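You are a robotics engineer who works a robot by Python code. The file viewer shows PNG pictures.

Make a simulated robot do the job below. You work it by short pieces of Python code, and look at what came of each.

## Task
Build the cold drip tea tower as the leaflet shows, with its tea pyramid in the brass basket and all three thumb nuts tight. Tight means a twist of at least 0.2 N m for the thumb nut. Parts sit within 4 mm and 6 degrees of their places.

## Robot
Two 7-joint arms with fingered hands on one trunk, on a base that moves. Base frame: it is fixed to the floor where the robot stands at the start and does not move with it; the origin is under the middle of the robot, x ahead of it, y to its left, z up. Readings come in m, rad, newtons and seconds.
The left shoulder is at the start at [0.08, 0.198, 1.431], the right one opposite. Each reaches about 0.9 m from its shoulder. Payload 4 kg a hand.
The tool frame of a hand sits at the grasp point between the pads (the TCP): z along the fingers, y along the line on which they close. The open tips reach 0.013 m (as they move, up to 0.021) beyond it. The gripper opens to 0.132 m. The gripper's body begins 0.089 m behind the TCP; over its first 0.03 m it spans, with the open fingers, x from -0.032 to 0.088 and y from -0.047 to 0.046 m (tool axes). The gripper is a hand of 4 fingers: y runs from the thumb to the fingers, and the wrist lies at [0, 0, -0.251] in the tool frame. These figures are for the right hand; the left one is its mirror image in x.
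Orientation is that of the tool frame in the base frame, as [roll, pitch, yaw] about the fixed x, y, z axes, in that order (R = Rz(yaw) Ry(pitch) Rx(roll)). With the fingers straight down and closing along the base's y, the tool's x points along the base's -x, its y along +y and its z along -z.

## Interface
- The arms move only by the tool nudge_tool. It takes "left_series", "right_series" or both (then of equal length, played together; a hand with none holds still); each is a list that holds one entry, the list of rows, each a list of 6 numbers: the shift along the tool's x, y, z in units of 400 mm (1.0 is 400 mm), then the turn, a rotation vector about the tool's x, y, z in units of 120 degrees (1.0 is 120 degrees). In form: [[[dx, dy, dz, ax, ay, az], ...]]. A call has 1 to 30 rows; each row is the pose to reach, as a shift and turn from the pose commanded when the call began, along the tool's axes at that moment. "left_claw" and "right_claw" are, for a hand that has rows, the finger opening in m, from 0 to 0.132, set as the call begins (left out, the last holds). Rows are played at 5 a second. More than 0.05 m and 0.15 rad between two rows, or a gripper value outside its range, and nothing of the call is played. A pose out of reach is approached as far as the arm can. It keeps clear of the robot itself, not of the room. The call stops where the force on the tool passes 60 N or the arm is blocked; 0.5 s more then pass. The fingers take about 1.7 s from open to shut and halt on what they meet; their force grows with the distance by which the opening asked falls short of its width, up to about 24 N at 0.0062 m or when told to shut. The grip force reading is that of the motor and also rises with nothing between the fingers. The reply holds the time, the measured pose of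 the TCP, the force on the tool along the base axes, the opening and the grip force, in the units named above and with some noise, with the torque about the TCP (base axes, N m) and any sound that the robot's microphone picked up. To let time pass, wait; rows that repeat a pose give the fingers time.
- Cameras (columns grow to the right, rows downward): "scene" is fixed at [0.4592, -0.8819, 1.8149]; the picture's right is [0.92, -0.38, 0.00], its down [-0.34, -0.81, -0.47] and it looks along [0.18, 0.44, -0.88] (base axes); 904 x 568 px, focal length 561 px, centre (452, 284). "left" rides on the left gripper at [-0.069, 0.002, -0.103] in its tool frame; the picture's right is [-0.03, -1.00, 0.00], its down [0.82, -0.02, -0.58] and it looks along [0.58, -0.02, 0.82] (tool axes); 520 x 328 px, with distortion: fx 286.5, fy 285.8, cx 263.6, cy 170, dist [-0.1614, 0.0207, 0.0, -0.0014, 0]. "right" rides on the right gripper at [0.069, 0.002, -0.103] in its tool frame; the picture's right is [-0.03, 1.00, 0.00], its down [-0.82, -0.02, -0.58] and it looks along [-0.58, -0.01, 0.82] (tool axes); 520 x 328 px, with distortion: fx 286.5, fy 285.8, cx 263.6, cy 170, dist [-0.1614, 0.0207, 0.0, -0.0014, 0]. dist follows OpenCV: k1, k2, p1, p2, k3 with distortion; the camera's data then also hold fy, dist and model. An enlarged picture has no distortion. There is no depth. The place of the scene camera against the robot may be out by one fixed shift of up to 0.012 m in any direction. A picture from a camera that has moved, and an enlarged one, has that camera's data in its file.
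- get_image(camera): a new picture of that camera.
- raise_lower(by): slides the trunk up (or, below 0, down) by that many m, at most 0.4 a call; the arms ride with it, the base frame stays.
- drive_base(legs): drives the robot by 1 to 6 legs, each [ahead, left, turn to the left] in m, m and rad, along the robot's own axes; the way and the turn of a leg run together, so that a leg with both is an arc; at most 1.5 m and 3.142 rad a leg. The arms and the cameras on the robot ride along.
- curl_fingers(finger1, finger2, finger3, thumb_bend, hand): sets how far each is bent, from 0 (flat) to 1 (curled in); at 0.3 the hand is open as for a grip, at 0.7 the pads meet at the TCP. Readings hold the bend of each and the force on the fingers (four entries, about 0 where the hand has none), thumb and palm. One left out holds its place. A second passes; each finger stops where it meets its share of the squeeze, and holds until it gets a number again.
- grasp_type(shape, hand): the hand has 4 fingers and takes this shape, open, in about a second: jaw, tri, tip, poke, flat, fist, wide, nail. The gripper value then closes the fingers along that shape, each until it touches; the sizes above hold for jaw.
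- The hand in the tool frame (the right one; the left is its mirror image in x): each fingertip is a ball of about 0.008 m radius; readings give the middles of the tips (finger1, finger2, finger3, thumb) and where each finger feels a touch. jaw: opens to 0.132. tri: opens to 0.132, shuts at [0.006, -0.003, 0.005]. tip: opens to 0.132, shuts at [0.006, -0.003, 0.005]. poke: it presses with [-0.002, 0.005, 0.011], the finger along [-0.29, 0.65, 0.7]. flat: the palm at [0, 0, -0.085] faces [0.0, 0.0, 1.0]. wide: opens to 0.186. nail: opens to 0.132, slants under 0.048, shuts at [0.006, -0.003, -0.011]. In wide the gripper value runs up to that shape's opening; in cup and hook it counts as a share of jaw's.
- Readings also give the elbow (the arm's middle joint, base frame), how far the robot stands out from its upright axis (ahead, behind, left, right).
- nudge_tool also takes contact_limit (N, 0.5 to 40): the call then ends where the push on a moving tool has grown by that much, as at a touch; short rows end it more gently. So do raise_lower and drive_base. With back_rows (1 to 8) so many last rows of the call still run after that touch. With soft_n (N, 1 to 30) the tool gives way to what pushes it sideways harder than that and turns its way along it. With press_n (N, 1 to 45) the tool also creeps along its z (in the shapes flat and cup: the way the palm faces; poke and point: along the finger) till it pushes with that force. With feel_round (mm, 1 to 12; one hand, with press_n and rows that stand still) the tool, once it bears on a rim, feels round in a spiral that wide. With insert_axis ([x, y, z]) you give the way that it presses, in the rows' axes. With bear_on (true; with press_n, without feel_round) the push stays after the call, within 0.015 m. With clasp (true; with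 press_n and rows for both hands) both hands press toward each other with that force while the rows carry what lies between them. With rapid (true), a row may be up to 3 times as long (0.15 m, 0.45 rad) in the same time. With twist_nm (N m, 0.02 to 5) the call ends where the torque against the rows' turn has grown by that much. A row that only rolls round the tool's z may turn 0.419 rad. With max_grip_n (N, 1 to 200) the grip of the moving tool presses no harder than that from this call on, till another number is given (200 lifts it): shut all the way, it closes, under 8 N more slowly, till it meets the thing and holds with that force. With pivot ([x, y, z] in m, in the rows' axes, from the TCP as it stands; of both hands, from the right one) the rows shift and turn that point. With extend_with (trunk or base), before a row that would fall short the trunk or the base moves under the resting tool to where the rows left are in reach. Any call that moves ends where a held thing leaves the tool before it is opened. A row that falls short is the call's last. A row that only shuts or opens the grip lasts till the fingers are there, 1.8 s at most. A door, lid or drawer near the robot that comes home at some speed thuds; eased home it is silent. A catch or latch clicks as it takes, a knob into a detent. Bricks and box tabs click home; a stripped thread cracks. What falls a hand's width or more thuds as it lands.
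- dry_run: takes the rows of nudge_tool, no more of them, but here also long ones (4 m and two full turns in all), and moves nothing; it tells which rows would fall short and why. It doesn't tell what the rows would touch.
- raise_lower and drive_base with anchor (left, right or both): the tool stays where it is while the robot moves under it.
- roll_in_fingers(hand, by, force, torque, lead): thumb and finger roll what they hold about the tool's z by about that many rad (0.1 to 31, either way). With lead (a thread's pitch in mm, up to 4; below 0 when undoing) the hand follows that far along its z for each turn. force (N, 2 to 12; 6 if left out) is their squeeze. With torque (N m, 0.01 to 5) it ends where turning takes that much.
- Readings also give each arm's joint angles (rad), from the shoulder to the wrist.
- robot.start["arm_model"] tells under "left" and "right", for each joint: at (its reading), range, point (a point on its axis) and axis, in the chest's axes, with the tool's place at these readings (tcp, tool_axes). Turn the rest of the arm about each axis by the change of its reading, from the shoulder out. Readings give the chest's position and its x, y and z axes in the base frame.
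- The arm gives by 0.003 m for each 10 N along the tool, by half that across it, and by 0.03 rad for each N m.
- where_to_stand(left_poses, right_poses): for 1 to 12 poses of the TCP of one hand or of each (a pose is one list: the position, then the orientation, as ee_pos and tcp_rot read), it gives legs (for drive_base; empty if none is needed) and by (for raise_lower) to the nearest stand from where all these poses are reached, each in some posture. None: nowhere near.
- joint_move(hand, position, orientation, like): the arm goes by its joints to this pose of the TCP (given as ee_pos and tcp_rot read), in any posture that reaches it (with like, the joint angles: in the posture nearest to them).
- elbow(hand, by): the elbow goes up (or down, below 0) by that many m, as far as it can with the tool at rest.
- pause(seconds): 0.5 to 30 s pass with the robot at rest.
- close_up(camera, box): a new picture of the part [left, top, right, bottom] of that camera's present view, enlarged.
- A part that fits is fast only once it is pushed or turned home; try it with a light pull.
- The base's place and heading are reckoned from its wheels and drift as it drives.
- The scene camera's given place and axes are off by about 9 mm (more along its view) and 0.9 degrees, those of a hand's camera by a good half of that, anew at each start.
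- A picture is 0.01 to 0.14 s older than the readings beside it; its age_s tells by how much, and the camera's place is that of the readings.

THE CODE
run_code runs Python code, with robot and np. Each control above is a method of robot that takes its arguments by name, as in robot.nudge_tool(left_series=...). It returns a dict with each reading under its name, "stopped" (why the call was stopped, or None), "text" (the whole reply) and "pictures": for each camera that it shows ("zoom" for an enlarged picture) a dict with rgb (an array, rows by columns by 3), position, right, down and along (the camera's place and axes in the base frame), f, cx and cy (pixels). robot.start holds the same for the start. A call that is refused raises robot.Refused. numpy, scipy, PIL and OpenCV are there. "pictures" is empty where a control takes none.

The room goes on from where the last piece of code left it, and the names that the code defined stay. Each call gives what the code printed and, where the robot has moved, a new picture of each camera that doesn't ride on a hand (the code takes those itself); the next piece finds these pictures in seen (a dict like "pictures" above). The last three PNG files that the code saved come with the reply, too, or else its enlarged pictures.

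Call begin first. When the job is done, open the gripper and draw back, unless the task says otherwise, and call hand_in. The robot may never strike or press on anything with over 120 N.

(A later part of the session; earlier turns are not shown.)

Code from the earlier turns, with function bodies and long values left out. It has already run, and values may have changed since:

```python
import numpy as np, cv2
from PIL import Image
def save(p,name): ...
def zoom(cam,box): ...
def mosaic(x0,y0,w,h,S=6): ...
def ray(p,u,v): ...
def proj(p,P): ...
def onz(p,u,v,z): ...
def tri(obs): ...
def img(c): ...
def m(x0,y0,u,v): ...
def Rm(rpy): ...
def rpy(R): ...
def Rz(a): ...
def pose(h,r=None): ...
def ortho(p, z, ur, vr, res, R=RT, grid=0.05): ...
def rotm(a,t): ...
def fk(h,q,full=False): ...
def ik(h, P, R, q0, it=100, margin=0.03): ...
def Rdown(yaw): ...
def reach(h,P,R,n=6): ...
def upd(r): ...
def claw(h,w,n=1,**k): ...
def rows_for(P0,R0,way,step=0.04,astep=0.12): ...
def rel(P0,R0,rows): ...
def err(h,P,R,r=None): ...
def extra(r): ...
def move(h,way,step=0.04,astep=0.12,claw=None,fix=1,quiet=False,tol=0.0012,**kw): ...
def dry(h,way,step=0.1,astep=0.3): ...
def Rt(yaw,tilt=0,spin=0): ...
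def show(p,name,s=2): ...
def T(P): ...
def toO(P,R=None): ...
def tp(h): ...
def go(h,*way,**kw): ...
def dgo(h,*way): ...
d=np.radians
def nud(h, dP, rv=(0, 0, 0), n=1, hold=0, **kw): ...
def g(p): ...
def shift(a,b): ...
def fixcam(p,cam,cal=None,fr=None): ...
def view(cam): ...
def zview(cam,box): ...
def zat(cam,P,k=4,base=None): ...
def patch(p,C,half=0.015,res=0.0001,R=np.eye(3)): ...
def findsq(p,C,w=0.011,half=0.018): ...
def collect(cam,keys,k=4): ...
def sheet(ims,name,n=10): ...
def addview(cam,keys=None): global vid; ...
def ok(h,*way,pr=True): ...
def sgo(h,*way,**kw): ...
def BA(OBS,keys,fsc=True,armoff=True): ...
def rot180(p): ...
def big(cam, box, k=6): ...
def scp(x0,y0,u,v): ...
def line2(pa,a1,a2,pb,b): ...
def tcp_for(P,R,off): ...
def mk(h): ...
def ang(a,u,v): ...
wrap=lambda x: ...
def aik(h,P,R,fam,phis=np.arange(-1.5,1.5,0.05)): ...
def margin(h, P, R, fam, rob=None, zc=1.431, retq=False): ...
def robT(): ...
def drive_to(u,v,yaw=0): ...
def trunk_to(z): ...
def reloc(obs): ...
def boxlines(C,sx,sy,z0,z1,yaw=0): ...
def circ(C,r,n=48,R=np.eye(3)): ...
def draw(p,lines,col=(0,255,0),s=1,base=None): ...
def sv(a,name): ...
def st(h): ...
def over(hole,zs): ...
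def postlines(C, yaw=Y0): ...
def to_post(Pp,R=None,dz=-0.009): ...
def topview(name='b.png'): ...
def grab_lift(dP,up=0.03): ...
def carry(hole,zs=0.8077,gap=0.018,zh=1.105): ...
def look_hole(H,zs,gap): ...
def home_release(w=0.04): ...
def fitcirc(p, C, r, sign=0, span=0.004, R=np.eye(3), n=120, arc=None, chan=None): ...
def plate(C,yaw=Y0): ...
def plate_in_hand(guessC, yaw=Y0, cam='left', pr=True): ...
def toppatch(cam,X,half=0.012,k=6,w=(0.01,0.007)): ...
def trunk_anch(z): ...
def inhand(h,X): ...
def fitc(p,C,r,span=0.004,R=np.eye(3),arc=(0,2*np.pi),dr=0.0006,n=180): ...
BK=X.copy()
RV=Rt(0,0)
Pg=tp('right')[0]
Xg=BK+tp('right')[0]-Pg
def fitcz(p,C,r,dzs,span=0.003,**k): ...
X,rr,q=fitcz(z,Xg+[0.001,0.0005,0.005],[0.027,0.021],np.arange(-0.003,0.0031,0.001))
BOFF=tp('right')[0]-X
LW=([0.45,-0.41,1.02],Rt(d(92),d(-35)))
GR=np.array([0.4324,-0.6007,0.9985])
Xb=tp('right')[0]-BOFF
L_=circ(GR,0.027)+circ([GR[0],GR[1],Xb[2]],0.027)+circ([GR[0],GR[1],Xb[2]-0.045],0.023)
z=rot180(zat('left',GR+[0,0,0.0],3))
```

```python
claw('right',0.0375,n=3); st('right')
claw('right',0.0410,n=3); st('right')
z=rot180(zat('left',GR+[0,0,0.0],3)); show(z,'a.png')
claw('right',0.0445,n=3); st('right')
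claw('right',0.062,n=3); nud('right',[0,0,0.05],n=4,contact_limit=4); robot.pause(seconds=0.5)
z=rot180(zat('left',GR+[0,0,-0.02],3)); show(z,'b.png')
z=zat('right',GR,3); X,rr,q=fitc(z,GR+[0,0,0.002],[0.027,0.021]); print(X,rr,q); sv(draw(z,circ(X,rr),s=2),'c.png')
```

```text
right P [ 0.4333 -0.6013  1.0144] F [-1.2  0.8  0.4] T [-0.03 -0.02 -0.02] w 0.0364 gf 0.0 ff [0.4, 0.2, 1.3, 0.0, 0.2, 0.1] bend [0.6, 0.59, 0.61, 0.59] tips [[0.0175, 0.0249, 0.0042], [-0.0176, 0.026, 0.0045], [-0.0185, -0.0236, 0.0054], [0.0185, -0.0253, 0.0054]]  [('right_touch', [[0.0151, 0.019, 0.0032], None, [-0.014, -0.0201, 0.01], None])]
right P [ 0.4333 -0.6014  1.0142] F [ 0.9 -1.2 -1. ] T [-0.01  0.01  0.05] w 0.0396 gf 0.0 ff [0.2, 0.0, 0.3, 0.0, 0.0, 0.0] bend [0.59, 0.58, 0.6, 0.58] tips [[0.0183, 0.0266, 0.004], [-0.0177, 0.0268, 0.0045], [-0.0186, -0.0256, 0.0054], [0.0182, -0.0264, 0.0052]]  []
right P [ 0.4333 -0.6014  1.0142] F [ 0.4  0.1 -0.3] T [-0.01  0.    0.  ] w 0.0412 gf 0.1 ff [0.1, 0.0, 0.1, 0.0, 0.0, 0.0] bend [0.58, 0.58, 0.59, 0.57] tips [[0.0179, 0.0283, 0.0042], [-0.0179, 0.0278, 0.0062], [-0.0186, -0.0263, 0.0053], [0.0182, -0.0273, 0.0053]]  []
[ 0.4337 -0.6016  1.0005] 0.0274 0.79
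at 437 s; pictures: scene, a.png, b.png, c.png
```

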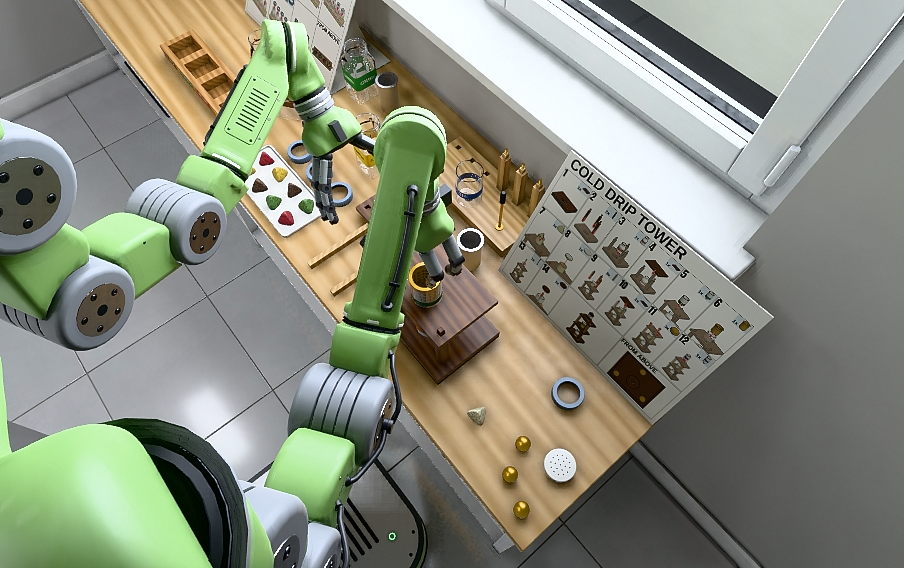

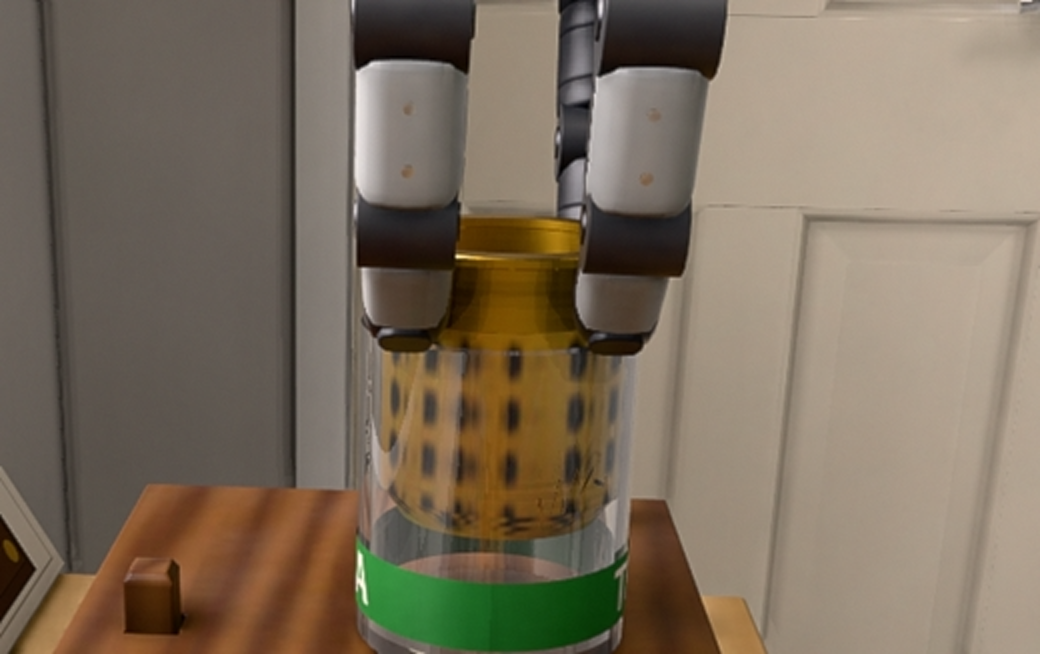

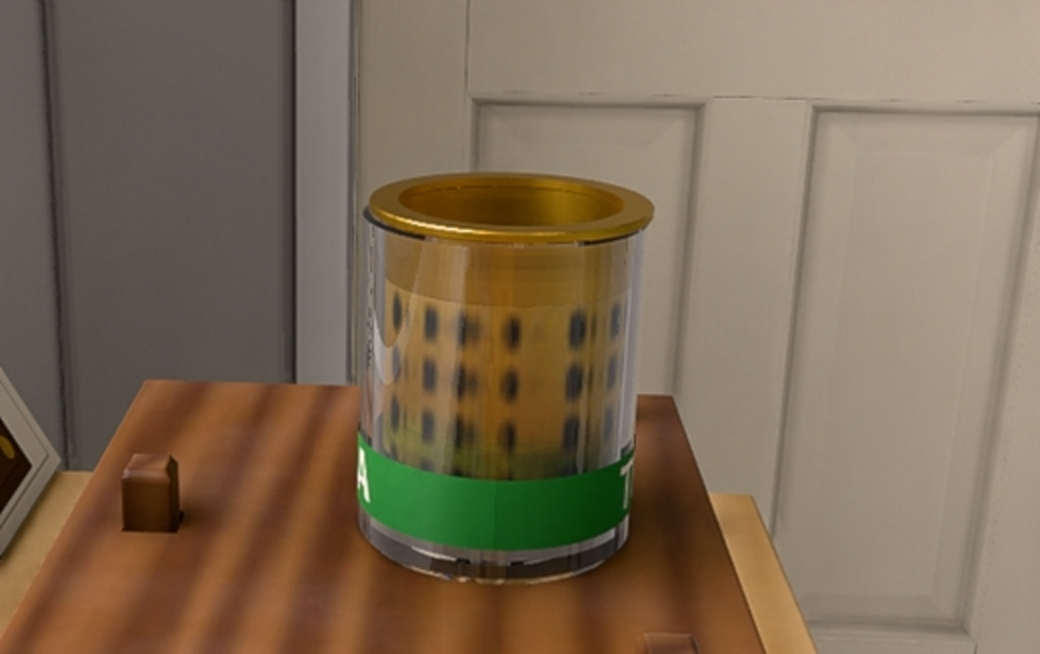

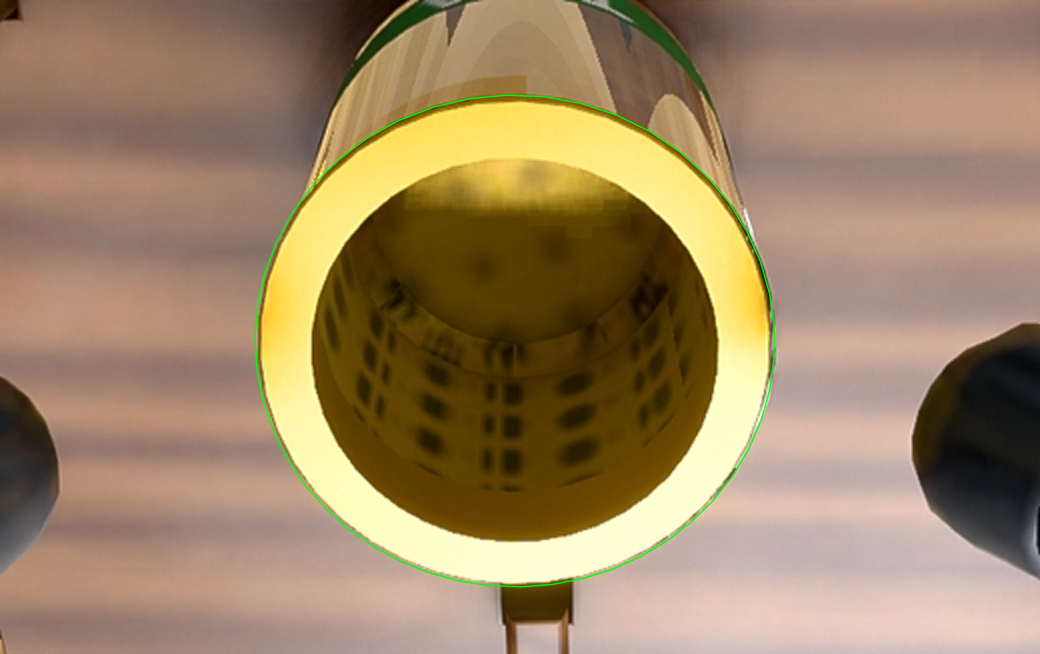

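```python
PY=np.array([0.388,-0.789,0.79])
sgo('right',([0.46,-0.78,1.05],RV),([0.44,-0.80,0.93],Rt(0,d(-10))),([0.44,-0.795,0.87],Rt(0,d(-10))),claw=0.10,max_grip_n=200); robot.pause(seconds=0.5)
PA=rot180(zat('right',PY,5)); show(PA,'a.png')
sgo('right',([0.40,-0.84,0.87],Rt(d(40),d(5))),([0.39,-0.83,0.845],Rt(d(85),d(22)))); robot.pause(seconds=0.5)
PB=rot180(zat('right',PY,5)); show(PB,'b.png')
SP=zat('scene',PY,6); Image.fromarray(cv2.resize(patch(SP,PY*[1,1,0]+[0,0,0.785],0.03,0.0001),None,fx=1,fy=1)).save('c.png')
print(PA['position'],PB['position'])
```

```text
right at [ 0.4398 -0.7951  0.8706] err mm [ 0.2  0.1 -0.6] deg [-0.4 -0.  -0.1] F [-0.2 -0.9  0.2] w 0.0955
right at [ 0.3897 -0.8301  0.8447] err mm [0.3 0.1 0.3] deg [ 0.2 -0.   0.2] F [0.  0.7 0.4] w 0.0955
[ 0.3879 -0.7907  0.9814] [ 0.3765 -0.9303  0.9122]
at 445 s; pictures: scene, a.png, b.png, c.png
```

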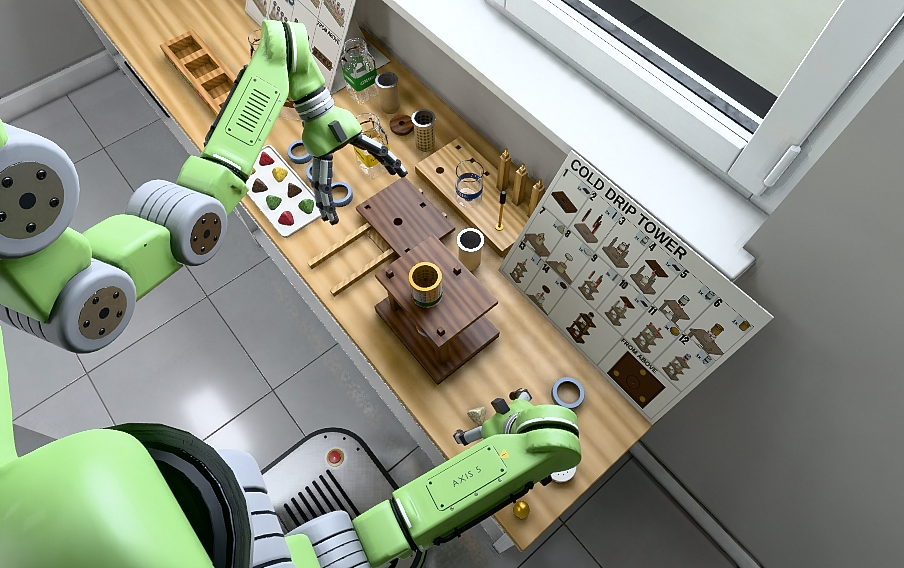

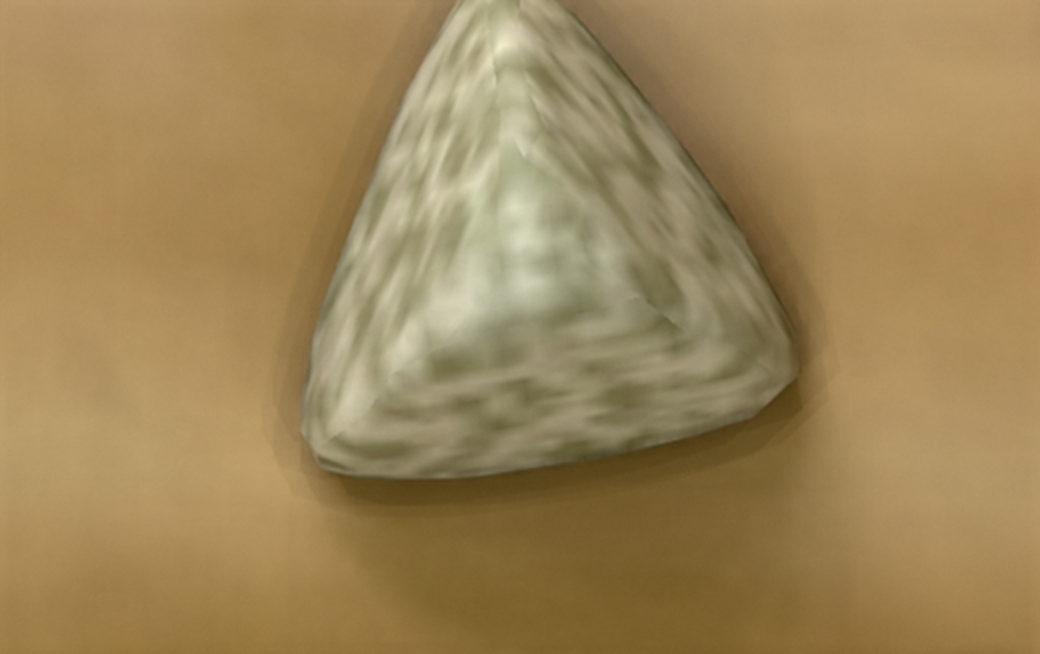

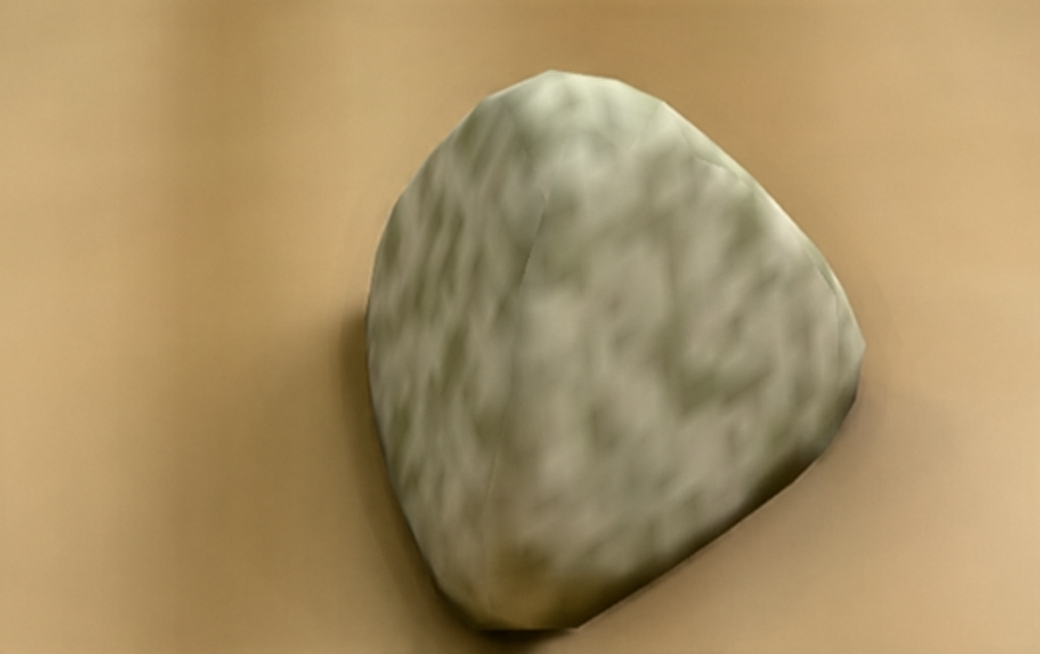

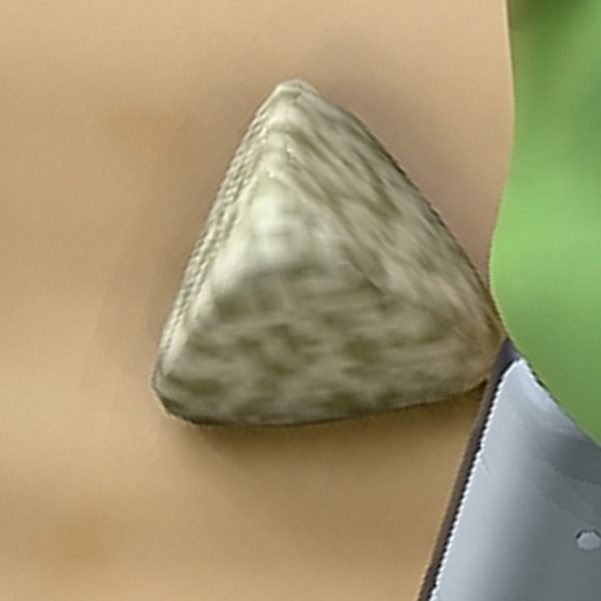

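```python
print([onz(PA,u/2,v/2,0.785) for u,v in [(500,-25),(308,455),(795,385)]], tri([(PA,535/2,255/2),(PB,575/2,85/2)]))
PYC=np.array([0.3896,-0.7909,0.7797])
RY=Rt(d(-24),0); PINR=np.array([0.018,0,0.0048])
ax=np.array([np.cos(d(-114)),np.sin(d(-114)),0])
G=tcp_for(PYC+ax*0.0022+[0,0,0.016],RY,PINR); print(G)
sgo('right',([0.40,-0.83,0.88],Rt(d(50),d(5))),(G+[0,0,0.07],RY),G+[0,0,0.035],claw=0.040); robot.pause(seconds=0.5)
def tri_lines(C,a0,z,r=0.02):
    V=[np.array([C[0]+r*np.cos(a0+k*2*np.pi/3),C[1]+r*np.sin(a0+k*2*np.pi/3),z]) for k in range(3)]
    return [(V[i],V[(i+1)%3]) for i in range(3)]+[(v,np.array([C[0],C[1],z+0.026])) for v in V]
z=zat('right',PYC+[0,0,0.015],2.5); sv(draw(z,tri_lines(PYC,d(6.3),0.785),s=2),'a.png')
sgo('right',(G,RY),contact_limit=2.5,step=0.008); robot.pause(seconds=0.5)
z=zat('right',PYC+[0,0,0.015],2.5); sv(draw(z,tri_lines(PYC,d(6.3),0.785),s=2),'b.png'); st('right')
```

```text
[array([ 0.4103, -0.7879,  0.785 ]), array([ 0.3787, -0.7741,  0.785 ]), array([ 0.3824, -0.8084,  0.785 ])] (array([ 0.3914, -0.7903,  0.8097]), [0.8, 0.8])
[ 0.4051 -0.8002  0.8005]
right at [ 0.4059 -0.8004  0.836 ] err mm [-0.8  0.1 -0.5] deg [ 0.  -0.1 -0. ] F [-0.7 -0.1  0.8] w 0.0396
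right at [ 0.4056 -0.8006  0.8001] err mm [-0.4  0.3  0.4] deg [-0.1 -0.  -0.2] F [ 0.1 -0.3  0.3] w 0.0396
right P [ 0.4056 -0.8006  0.8001] F [ 0.1 -0.3  0.3] T [ 0.    0.   -0.03] w 0.0396 gf 0.0 ff [0.0, 0.0, 0.1, 0.0, 0.0, 0.1] bend [0.58, 0.58, 0.58, 0.58] tips [[0.0181, 0.0273, 0.0052], [-0.0181, 0.0275, 0.0045], [-0.0177, -0.0276, 0.0049], [0.0183, -0.0283, 0.0051]]  []
at 452 s; pictures: scene, a.png, b.png
```

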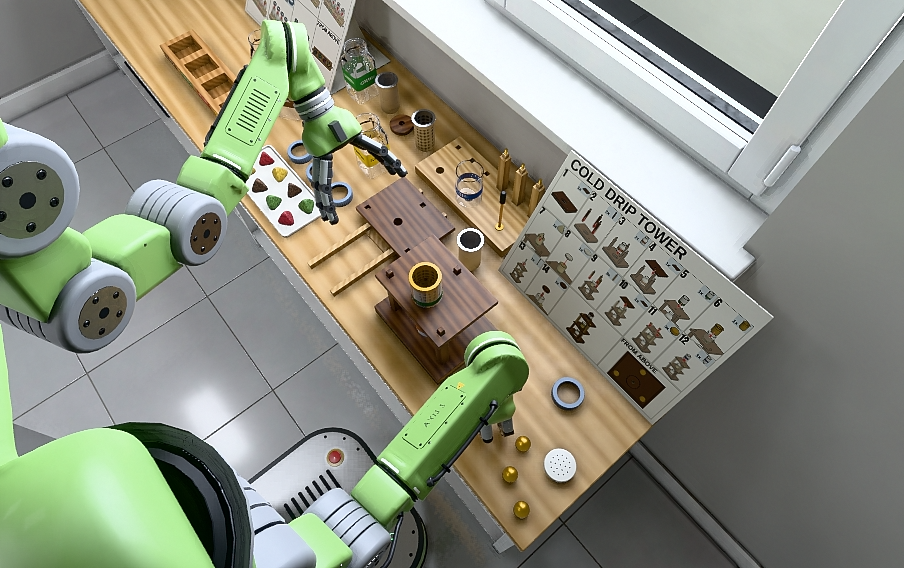

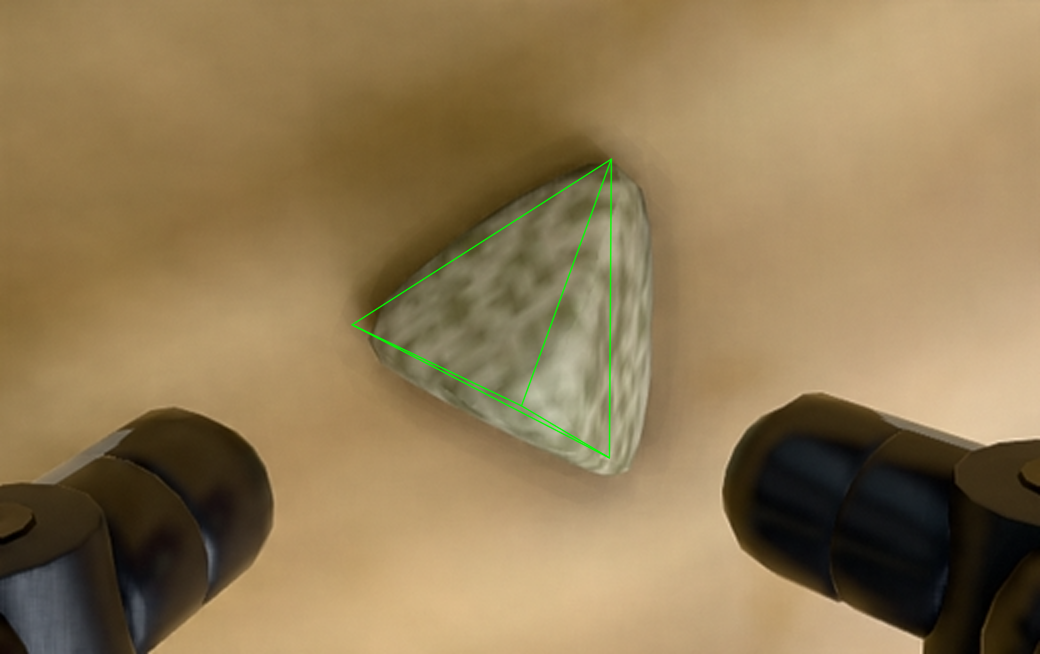

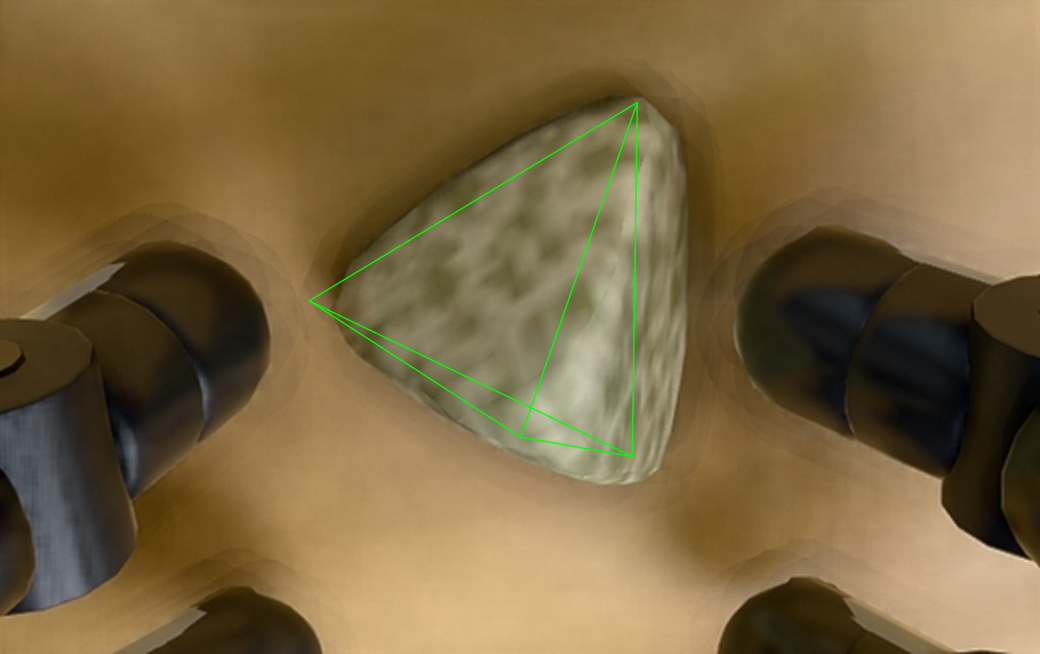

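```python
R=tp('right')[1]; nud('right',R@np.array([-0.0006,0.0022,0.0]))
claw('right',0.0,n=4,max_grip_n=4); upd(robot.pause(seconds=1.0)); st('right'); Pg=tp('right')[0]
def near(name): 
    z=zview('right',[160,50,368,181]); show(z,name); return z
near('a.png')
nud('right',[0,0,0.012],n=3); upd(robot.pause(seconds=1.5)); st('right'); near('b.png')
upd(robot.pause(seconds=3)); st('right'); near('c.png')
```

```text
right P [ 0.4074 -0.7983  0.8013] F [ 0.6 -0.9  1.4] T [0.03 0.01 0.  ] w 0.0002 gf 4.4 ff [0.0, 0.0, 0.0, 0.0, 0.1, 0.1] bend [0.71, 0.71, 0.7, 0.7] tips [[0.0177, 0.0056, 0.0045], [-0.0179, 0.0061, 0.0058], [-0.0185, -0.0054, 0.0061], [0.0183, -0.0021, 0.005]]  []
right P [ 0.4058 -0.7975  0.8126] F [ 0.2  0.  -0.4] T [ 0.01 -0.03  0.02] w 0.0002 gf 3.5 ff [0.1, 0.0, 0.0, 0.0, 0.1, 0.1] bend [0.71, 0.7, 0.7, 0.7] tips [[0.0185, 0.007, 0.0049], [-0.0179, 0.0061, 0.0058], [-0.0185, -0.0054, 0.0061], [0.0182, -0.0031, 0.0051]]  []
right P [ 0.4058 -0.7975  0.8126] F [ 0.   0.8 -0.5] T [0.02 0.03 0.01] w 0.0002 gf 4.1 ff [0.1, 0.0, 0.1, 0.1, 0.1, 0.1] bend [0.71, 0.7, 0.7, 0.7] tips [[0.0185, 0.007, 0.0049], [-0.0179, 0.0061, 0.0058], [-0.0185, -0.0054, 0.0061], [0.0182, -0.0031, 0.0051]]  []
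at 465 s; pictures: scene, a.png, b.png, c.png
```

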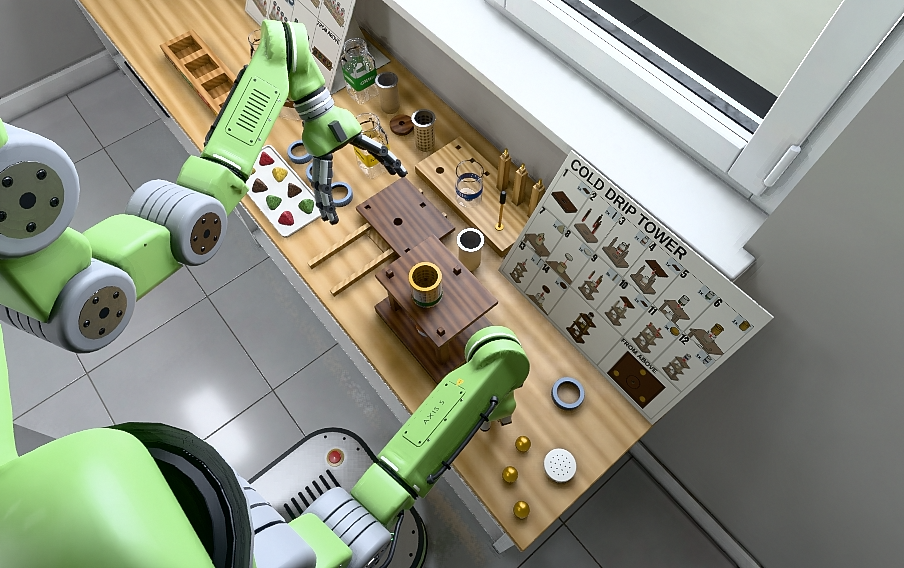

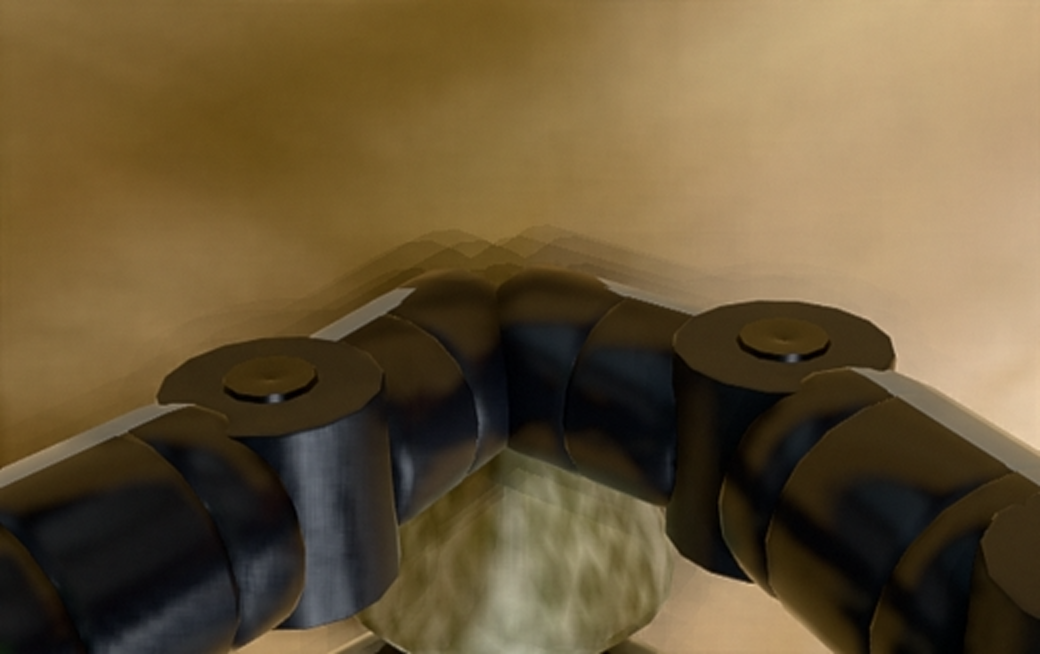

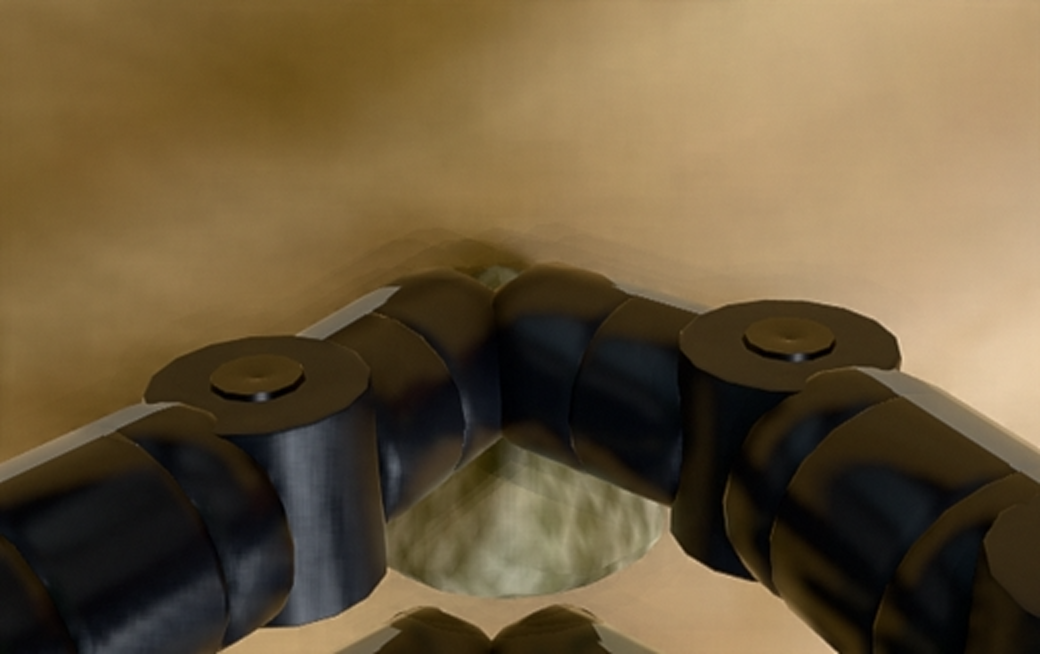

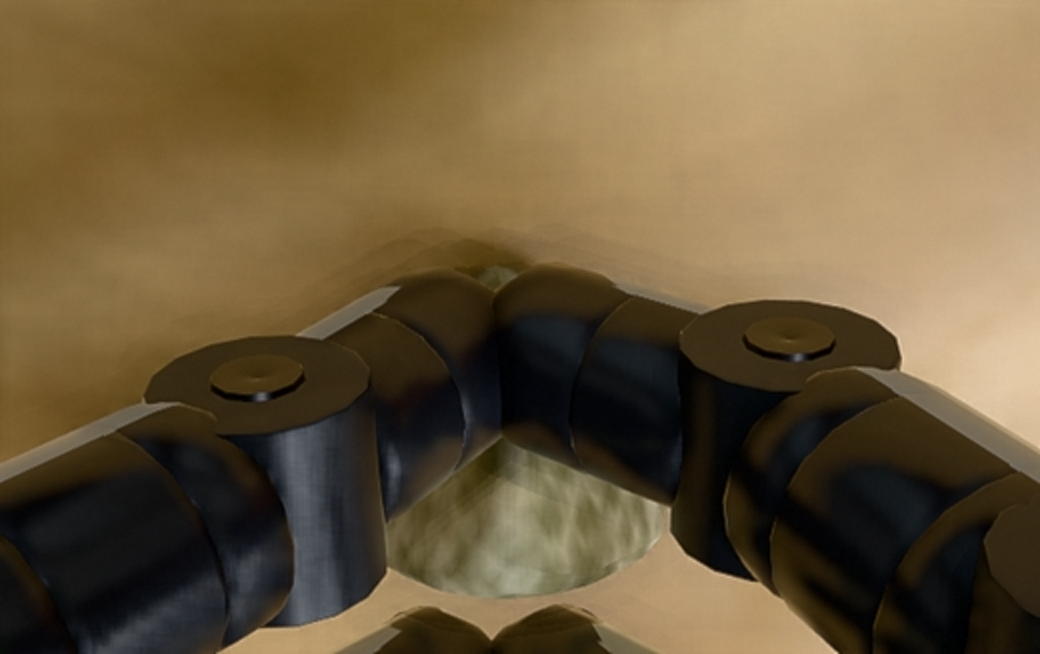

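```python
nud('right',[0,0,0.04],n=3); claw('right',0.06,n=2)
P=tp('right')[0]; sgo('right',([P[0]+0.045,P[1]-0.02,0.87],Rt(d(-24),d(-12)))); robot.pause(seconds=0.5)
def pyr_fit(z,C,zb=0.785,name=None):
    o=patch(z,[C[0],C[1],zb],0.035,0.0001); hsv=cv2.cvtColor(cv2.GaussianBlur(o,(0,0),2),cv2.COLOR_RGB2HSV).astype(int)
    f=cv2.GaussianBlur(o,(0,0),2).astype(float); rg_=f[...,1]/(f[...,0]+1)
    mk=(rg_>0.88).astype(np.uint8); mk=cv2.morphologyEx(mk,cv2.MORPH_CLOSE,np.ones((15,15),np.uint8))
    cs,_=cv2.findContours(mk,cv2.RETR_EXTERNAL,cv2.CHAIN_APPROX_NONE); c=max([c for c in cs if cv2.pointPolygonTest(c,(350,350),True)>-60],key=cv2.contourArea)
    hull=cv2.convexHull(c); (x,y),r=cv2.minEnclosingCircle(hull); pts=c[:,0,:]-[x,y]
    a=np.arctan2(-pts[:,0],-pts[:,1]); rr=np.hypot(*pts.T); a0=np.angle((rr**4*np.exp(3j*a)).sum())/3
    cv2.drawContours(o,[hull],0,(0,255,0),1); cv2.circle(o,(int(x),int(y)),int(r),(255,0,0),1)
    if name: sv(o,name)
    return np.array([C[0]+0.035-y*1e-4,C[1]+0.035-x*1e-4,0.7797]),r*1e-4,np.degrees(a0)
z=zat('right',[0.407,-0.798,0.79],3); print(z['position'],pyr_fit(z,[0.407,-0.798],name='a.png'))
```

```text
right at [ 0.4481 -0.8185  0.8704] err mm [ 2.4 -0.1 -0.4] deg [-0.1  0.1 -0.1] F [ 0.2 -0.7 -0.2] w 0.0595
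[ 0.4082 -0.7939  0.9832] (array([ 0.4103, -0.7957,  0.7797]), 0.0196332763671875, np.float64(34.3674139397783))
at 473 s; pictures: scene, a.png
```

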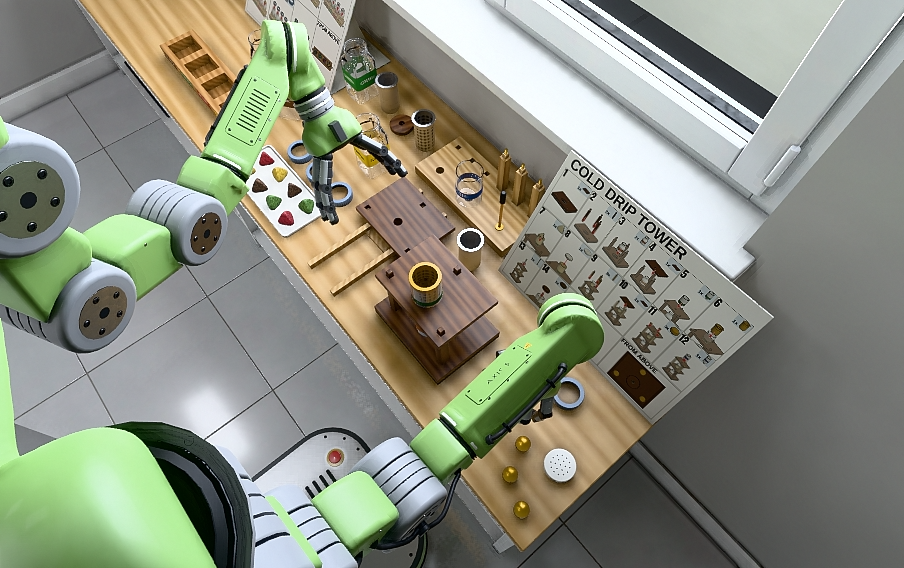

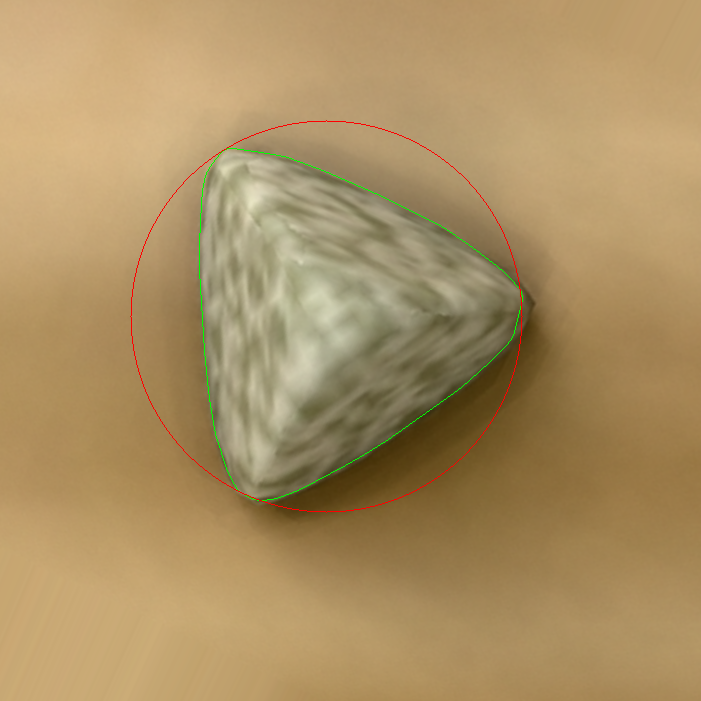

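```python
PYC=np.array([0.4102,-0.7963,0.7797]); RY=Rt(d(-25.6),0)
G=tcp_for(PYC+[0,0,0.0098],RY,np.array([0.003,0,0.0048])); print(G)
sgo('right',(G+[0,0,0.05],RY),claw=0.05); sgo('right',(G,RY),contact_limit=2.5,step=0.008); robot.pause(seconds=0.5)
z=zview('right',[160,75,368,206]); sv(draw(z,tri_lines(PYC,d(34.4),0.785),s=2),'a.png'); st('right')
claw('right',0.0,n=4,max_grip_n=5); upd(robot.pause(seconds=1.0)); st('right'); Pg=tp('right')[0]
z=zview('right',[160,75,368,206]); show(z,'b.png')
nud('right',[0,0,0.012],n=3); upd(robot.pause(seconds=1.5)); st('right'); show(zview('right',[160,75,368,206]),'c.png')
```

```text
[ 0.4129 -0.7976  0.7943]
right at [ 0.4132 -0.7965  0.8424] err mm [-0.3 -1.1  1.9] deg [0.  0.4 0.1] F [-0.2  1.3  0.3] w 0.0499
right at [ 0.414  -0.7985  0.7951] err mm [-1.1  0.9 -0.8] deg [ 0.1  0.1 -0. ] F [ 0.2 -0.9  1. ] w 0.05
right P [ 0.414  -0.7985  0.7951] F [ 0.2 -0.9  1. ] T [0.07 0.02 0.03] w 0.05 gf 0.1 ff [0.7, 0.0, 0.0, 0.1, 0.1, 0.0] bend [0.55, 0.55, 0.55, 0.55] tips [[0.0184, 0.0324, 0.0045], [-0.0184, 0.033, 0.0045], [-0.0178, -0.0332, 0.0051], [0.0175, -0.0329, 0.0057]]  [('right_touch', [[0.0198, 0.0337, 0.0138], None, None, None])]
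right P [ 0.4136 -0.7983  0.7949] F [-0.9 -0.9  1.1] T [-0.   -0.01  0.01] w 0.0 gf 3.4 ff [2.9, 0.0, 0.0, 0.0, 3.0, 0.0] bend [0.7, 0.71, 0.71, 0.7] tips [[0.0178, 0.0086, 0.0048], [-0.0183, 0.0059, 0.0046], [-0.0182, -0.0064, 0.0042], [0.0188, -0.0055, 0.0046]]  [('right_touch', [[0.0145, 0.0053, 0.0092], None, None, [0.0152, 0.0002, 0.0069]])]
right P [ 0.414  -0.7986  0.8067] F [ 0.2 -0.1  0.3] T [-0.02 -0.03  0.02] w 0.0 gf 4.8 ff [0.0, 0.0, 0.0, 0.1, 0.1, 0.0] bend [0.71, 0.71, 0.71, 0.7] tips [[0.0179, 0.0058, 0.0039], [-0.0183, 0.0059, 0.0046], [-0.0182, -0.0064, 0.0042], [0.0179, -0.0024, 0.0049]]  []
at 485 s; pictures: scene, a.png, b.png, c.png
```

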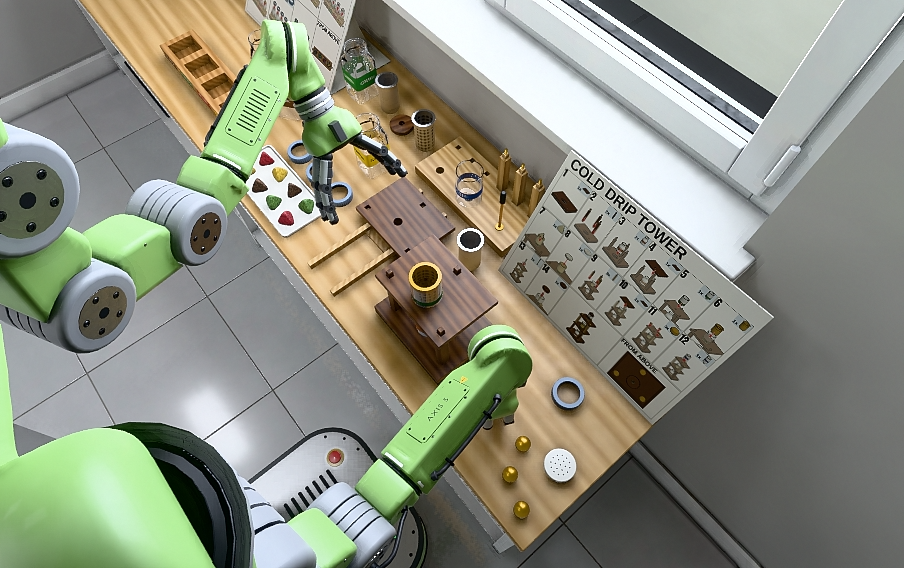

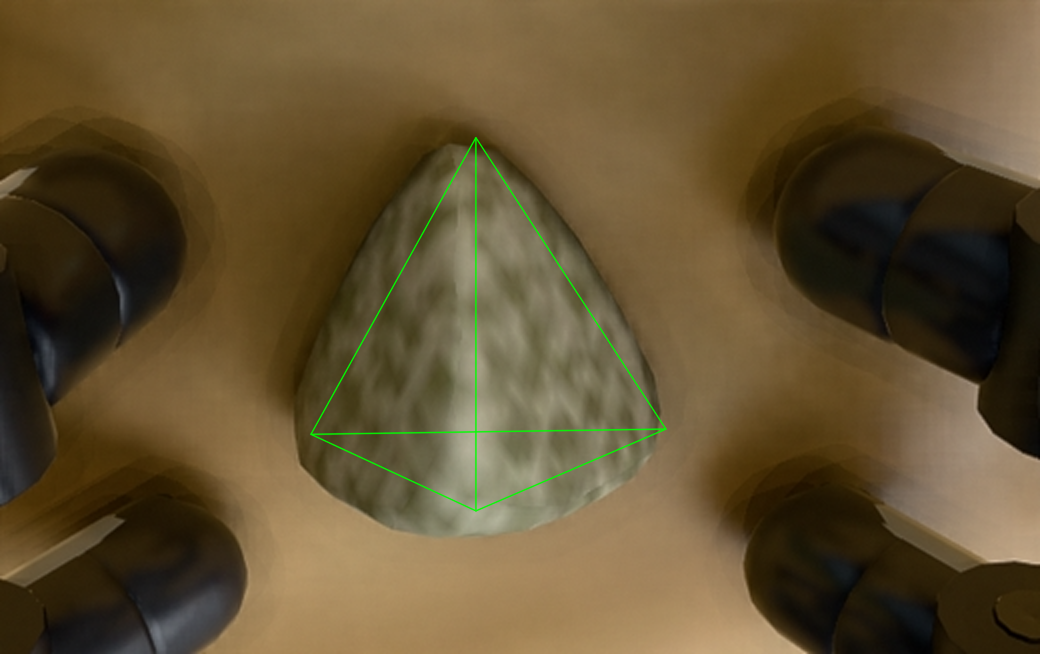

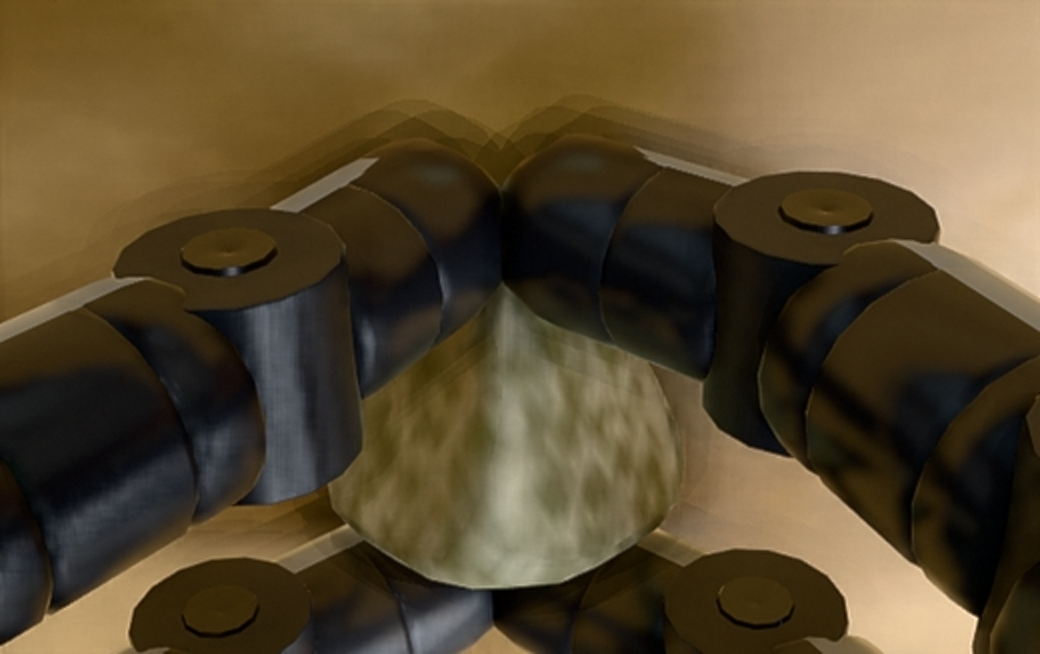

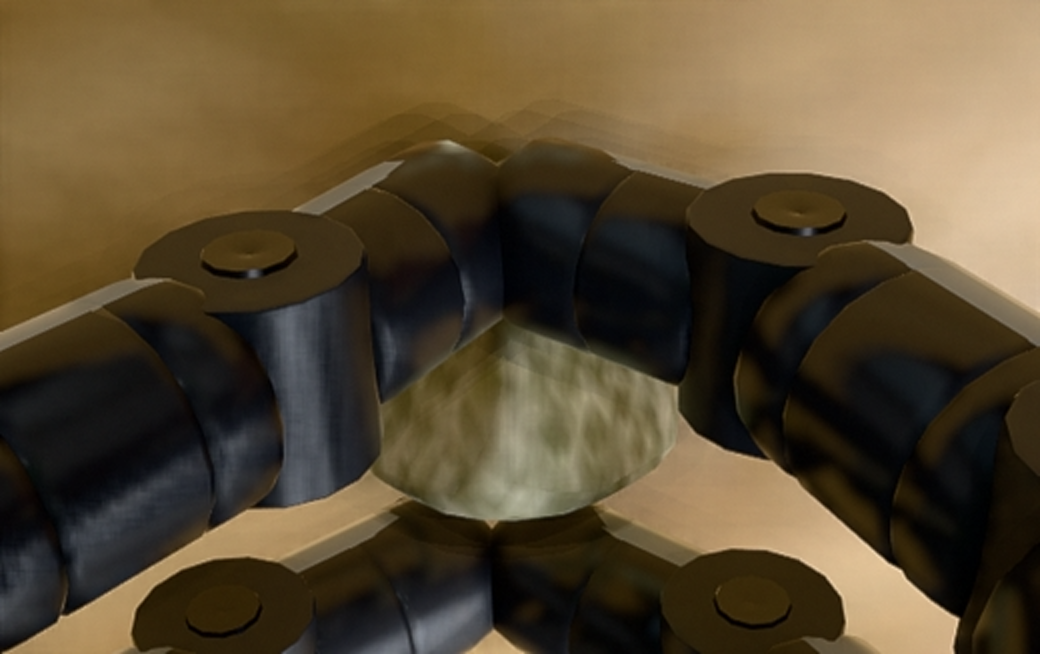

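```python
Rg=tp('right')[1]
nud('right',[0,0,0.04],n=3); claw('right',0.06,n=2)
P=tp('right')[0]; sgo('right',([P[0]+0.04,P[1]-0.02,0.87],Rt(d(-24),d(-12)))); robot.pause(seconds=0.5)
z=zat('right',[0.415,-0.798,0.79],3); C,r_,a0=pyr_fit(z,[0.415,-0.798],name='a.png'); print(C,r_,a0,'in hand',Rg.T@(C-Pg)*1000)
upd(robot.grasp_type(shape='nail',hand='right'))
ims=[]
for w in [0.045,0.03,0.01]:
    claw('right',w,n=2); st('right')
    ims.append(rot180(zview('right',[130,60,400,160]))['rgb'])
sv(cv2.resize(np.vstack(ims),None,fx=1.6,fy=1.6,interpolation=cv2.INTER_CUBIC),'b.png')
```

```text
right at [ 0.456  -0.8183  0.8703] err mm [-2.   0.2 -0.3] deg [-0.1  0.1 -0. ] F [ 0.3  0.1 -0.2] w 0.0601
[ 0.4177 -0.796   0.7797] 0.01967049560546875 34.53622590016137 in hand [-2.7168  3.8709 15.2059]
right P [ 0.4561 -0.8183  0.8701] F [-0.2  1.1 -0.3] T [ 0.02 -0.01  0.  ] w 0.047 gf 0.1 ff [0.1, 0.0, 0.0, 0.0, 0.0, 0.0] bend [0.6, 0.6, 0.6, 0.44] tips [[0.018, 0.0297, -0.0112], [-0.0177, 0.0299, -0.0115], [-0.0181, -0.0303, -0.0116], [0.0175, -0.0311, -0.0105]]  []
right P [ 0.4561 -0.8183  0.8701] F [-0.   0.3 -0.8] T [-0.01  0.01 -0.02] w 0.0296 gf 0.0 ff [0.0, 0.0, 0.0, 0.0, 0.0, 0.1] bend [0.66, 0.66, 0.66, 0.5] tips [[0.0179, 0.0218, -0.0116], [-0.018, 0.021, -0.0111], [-0.018, -0.0221, -0.0114], [0.0177, -0.0229, -0.011]]  []
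right P [ 0.4561 -0.8183  0.8701] F [-0.  -1.   0.3] T [-0.01 -0.02  0.05] w 0.0095 gf 0.0 ff [0.0, 0.0, 0.1, 0.0, 0.0, 0.0] bend [0.73, 0.73, 0.73, 0.57] tips [[0.0174, 0.0116, -0.0104], [-0.0181, 0.011, -0.0108], [-0.0174, -0.0122, -0.0115], [0.0184, -0.0135, -0.0111]]  []
at 495 s; pictures: scene, a.png, b.png
```

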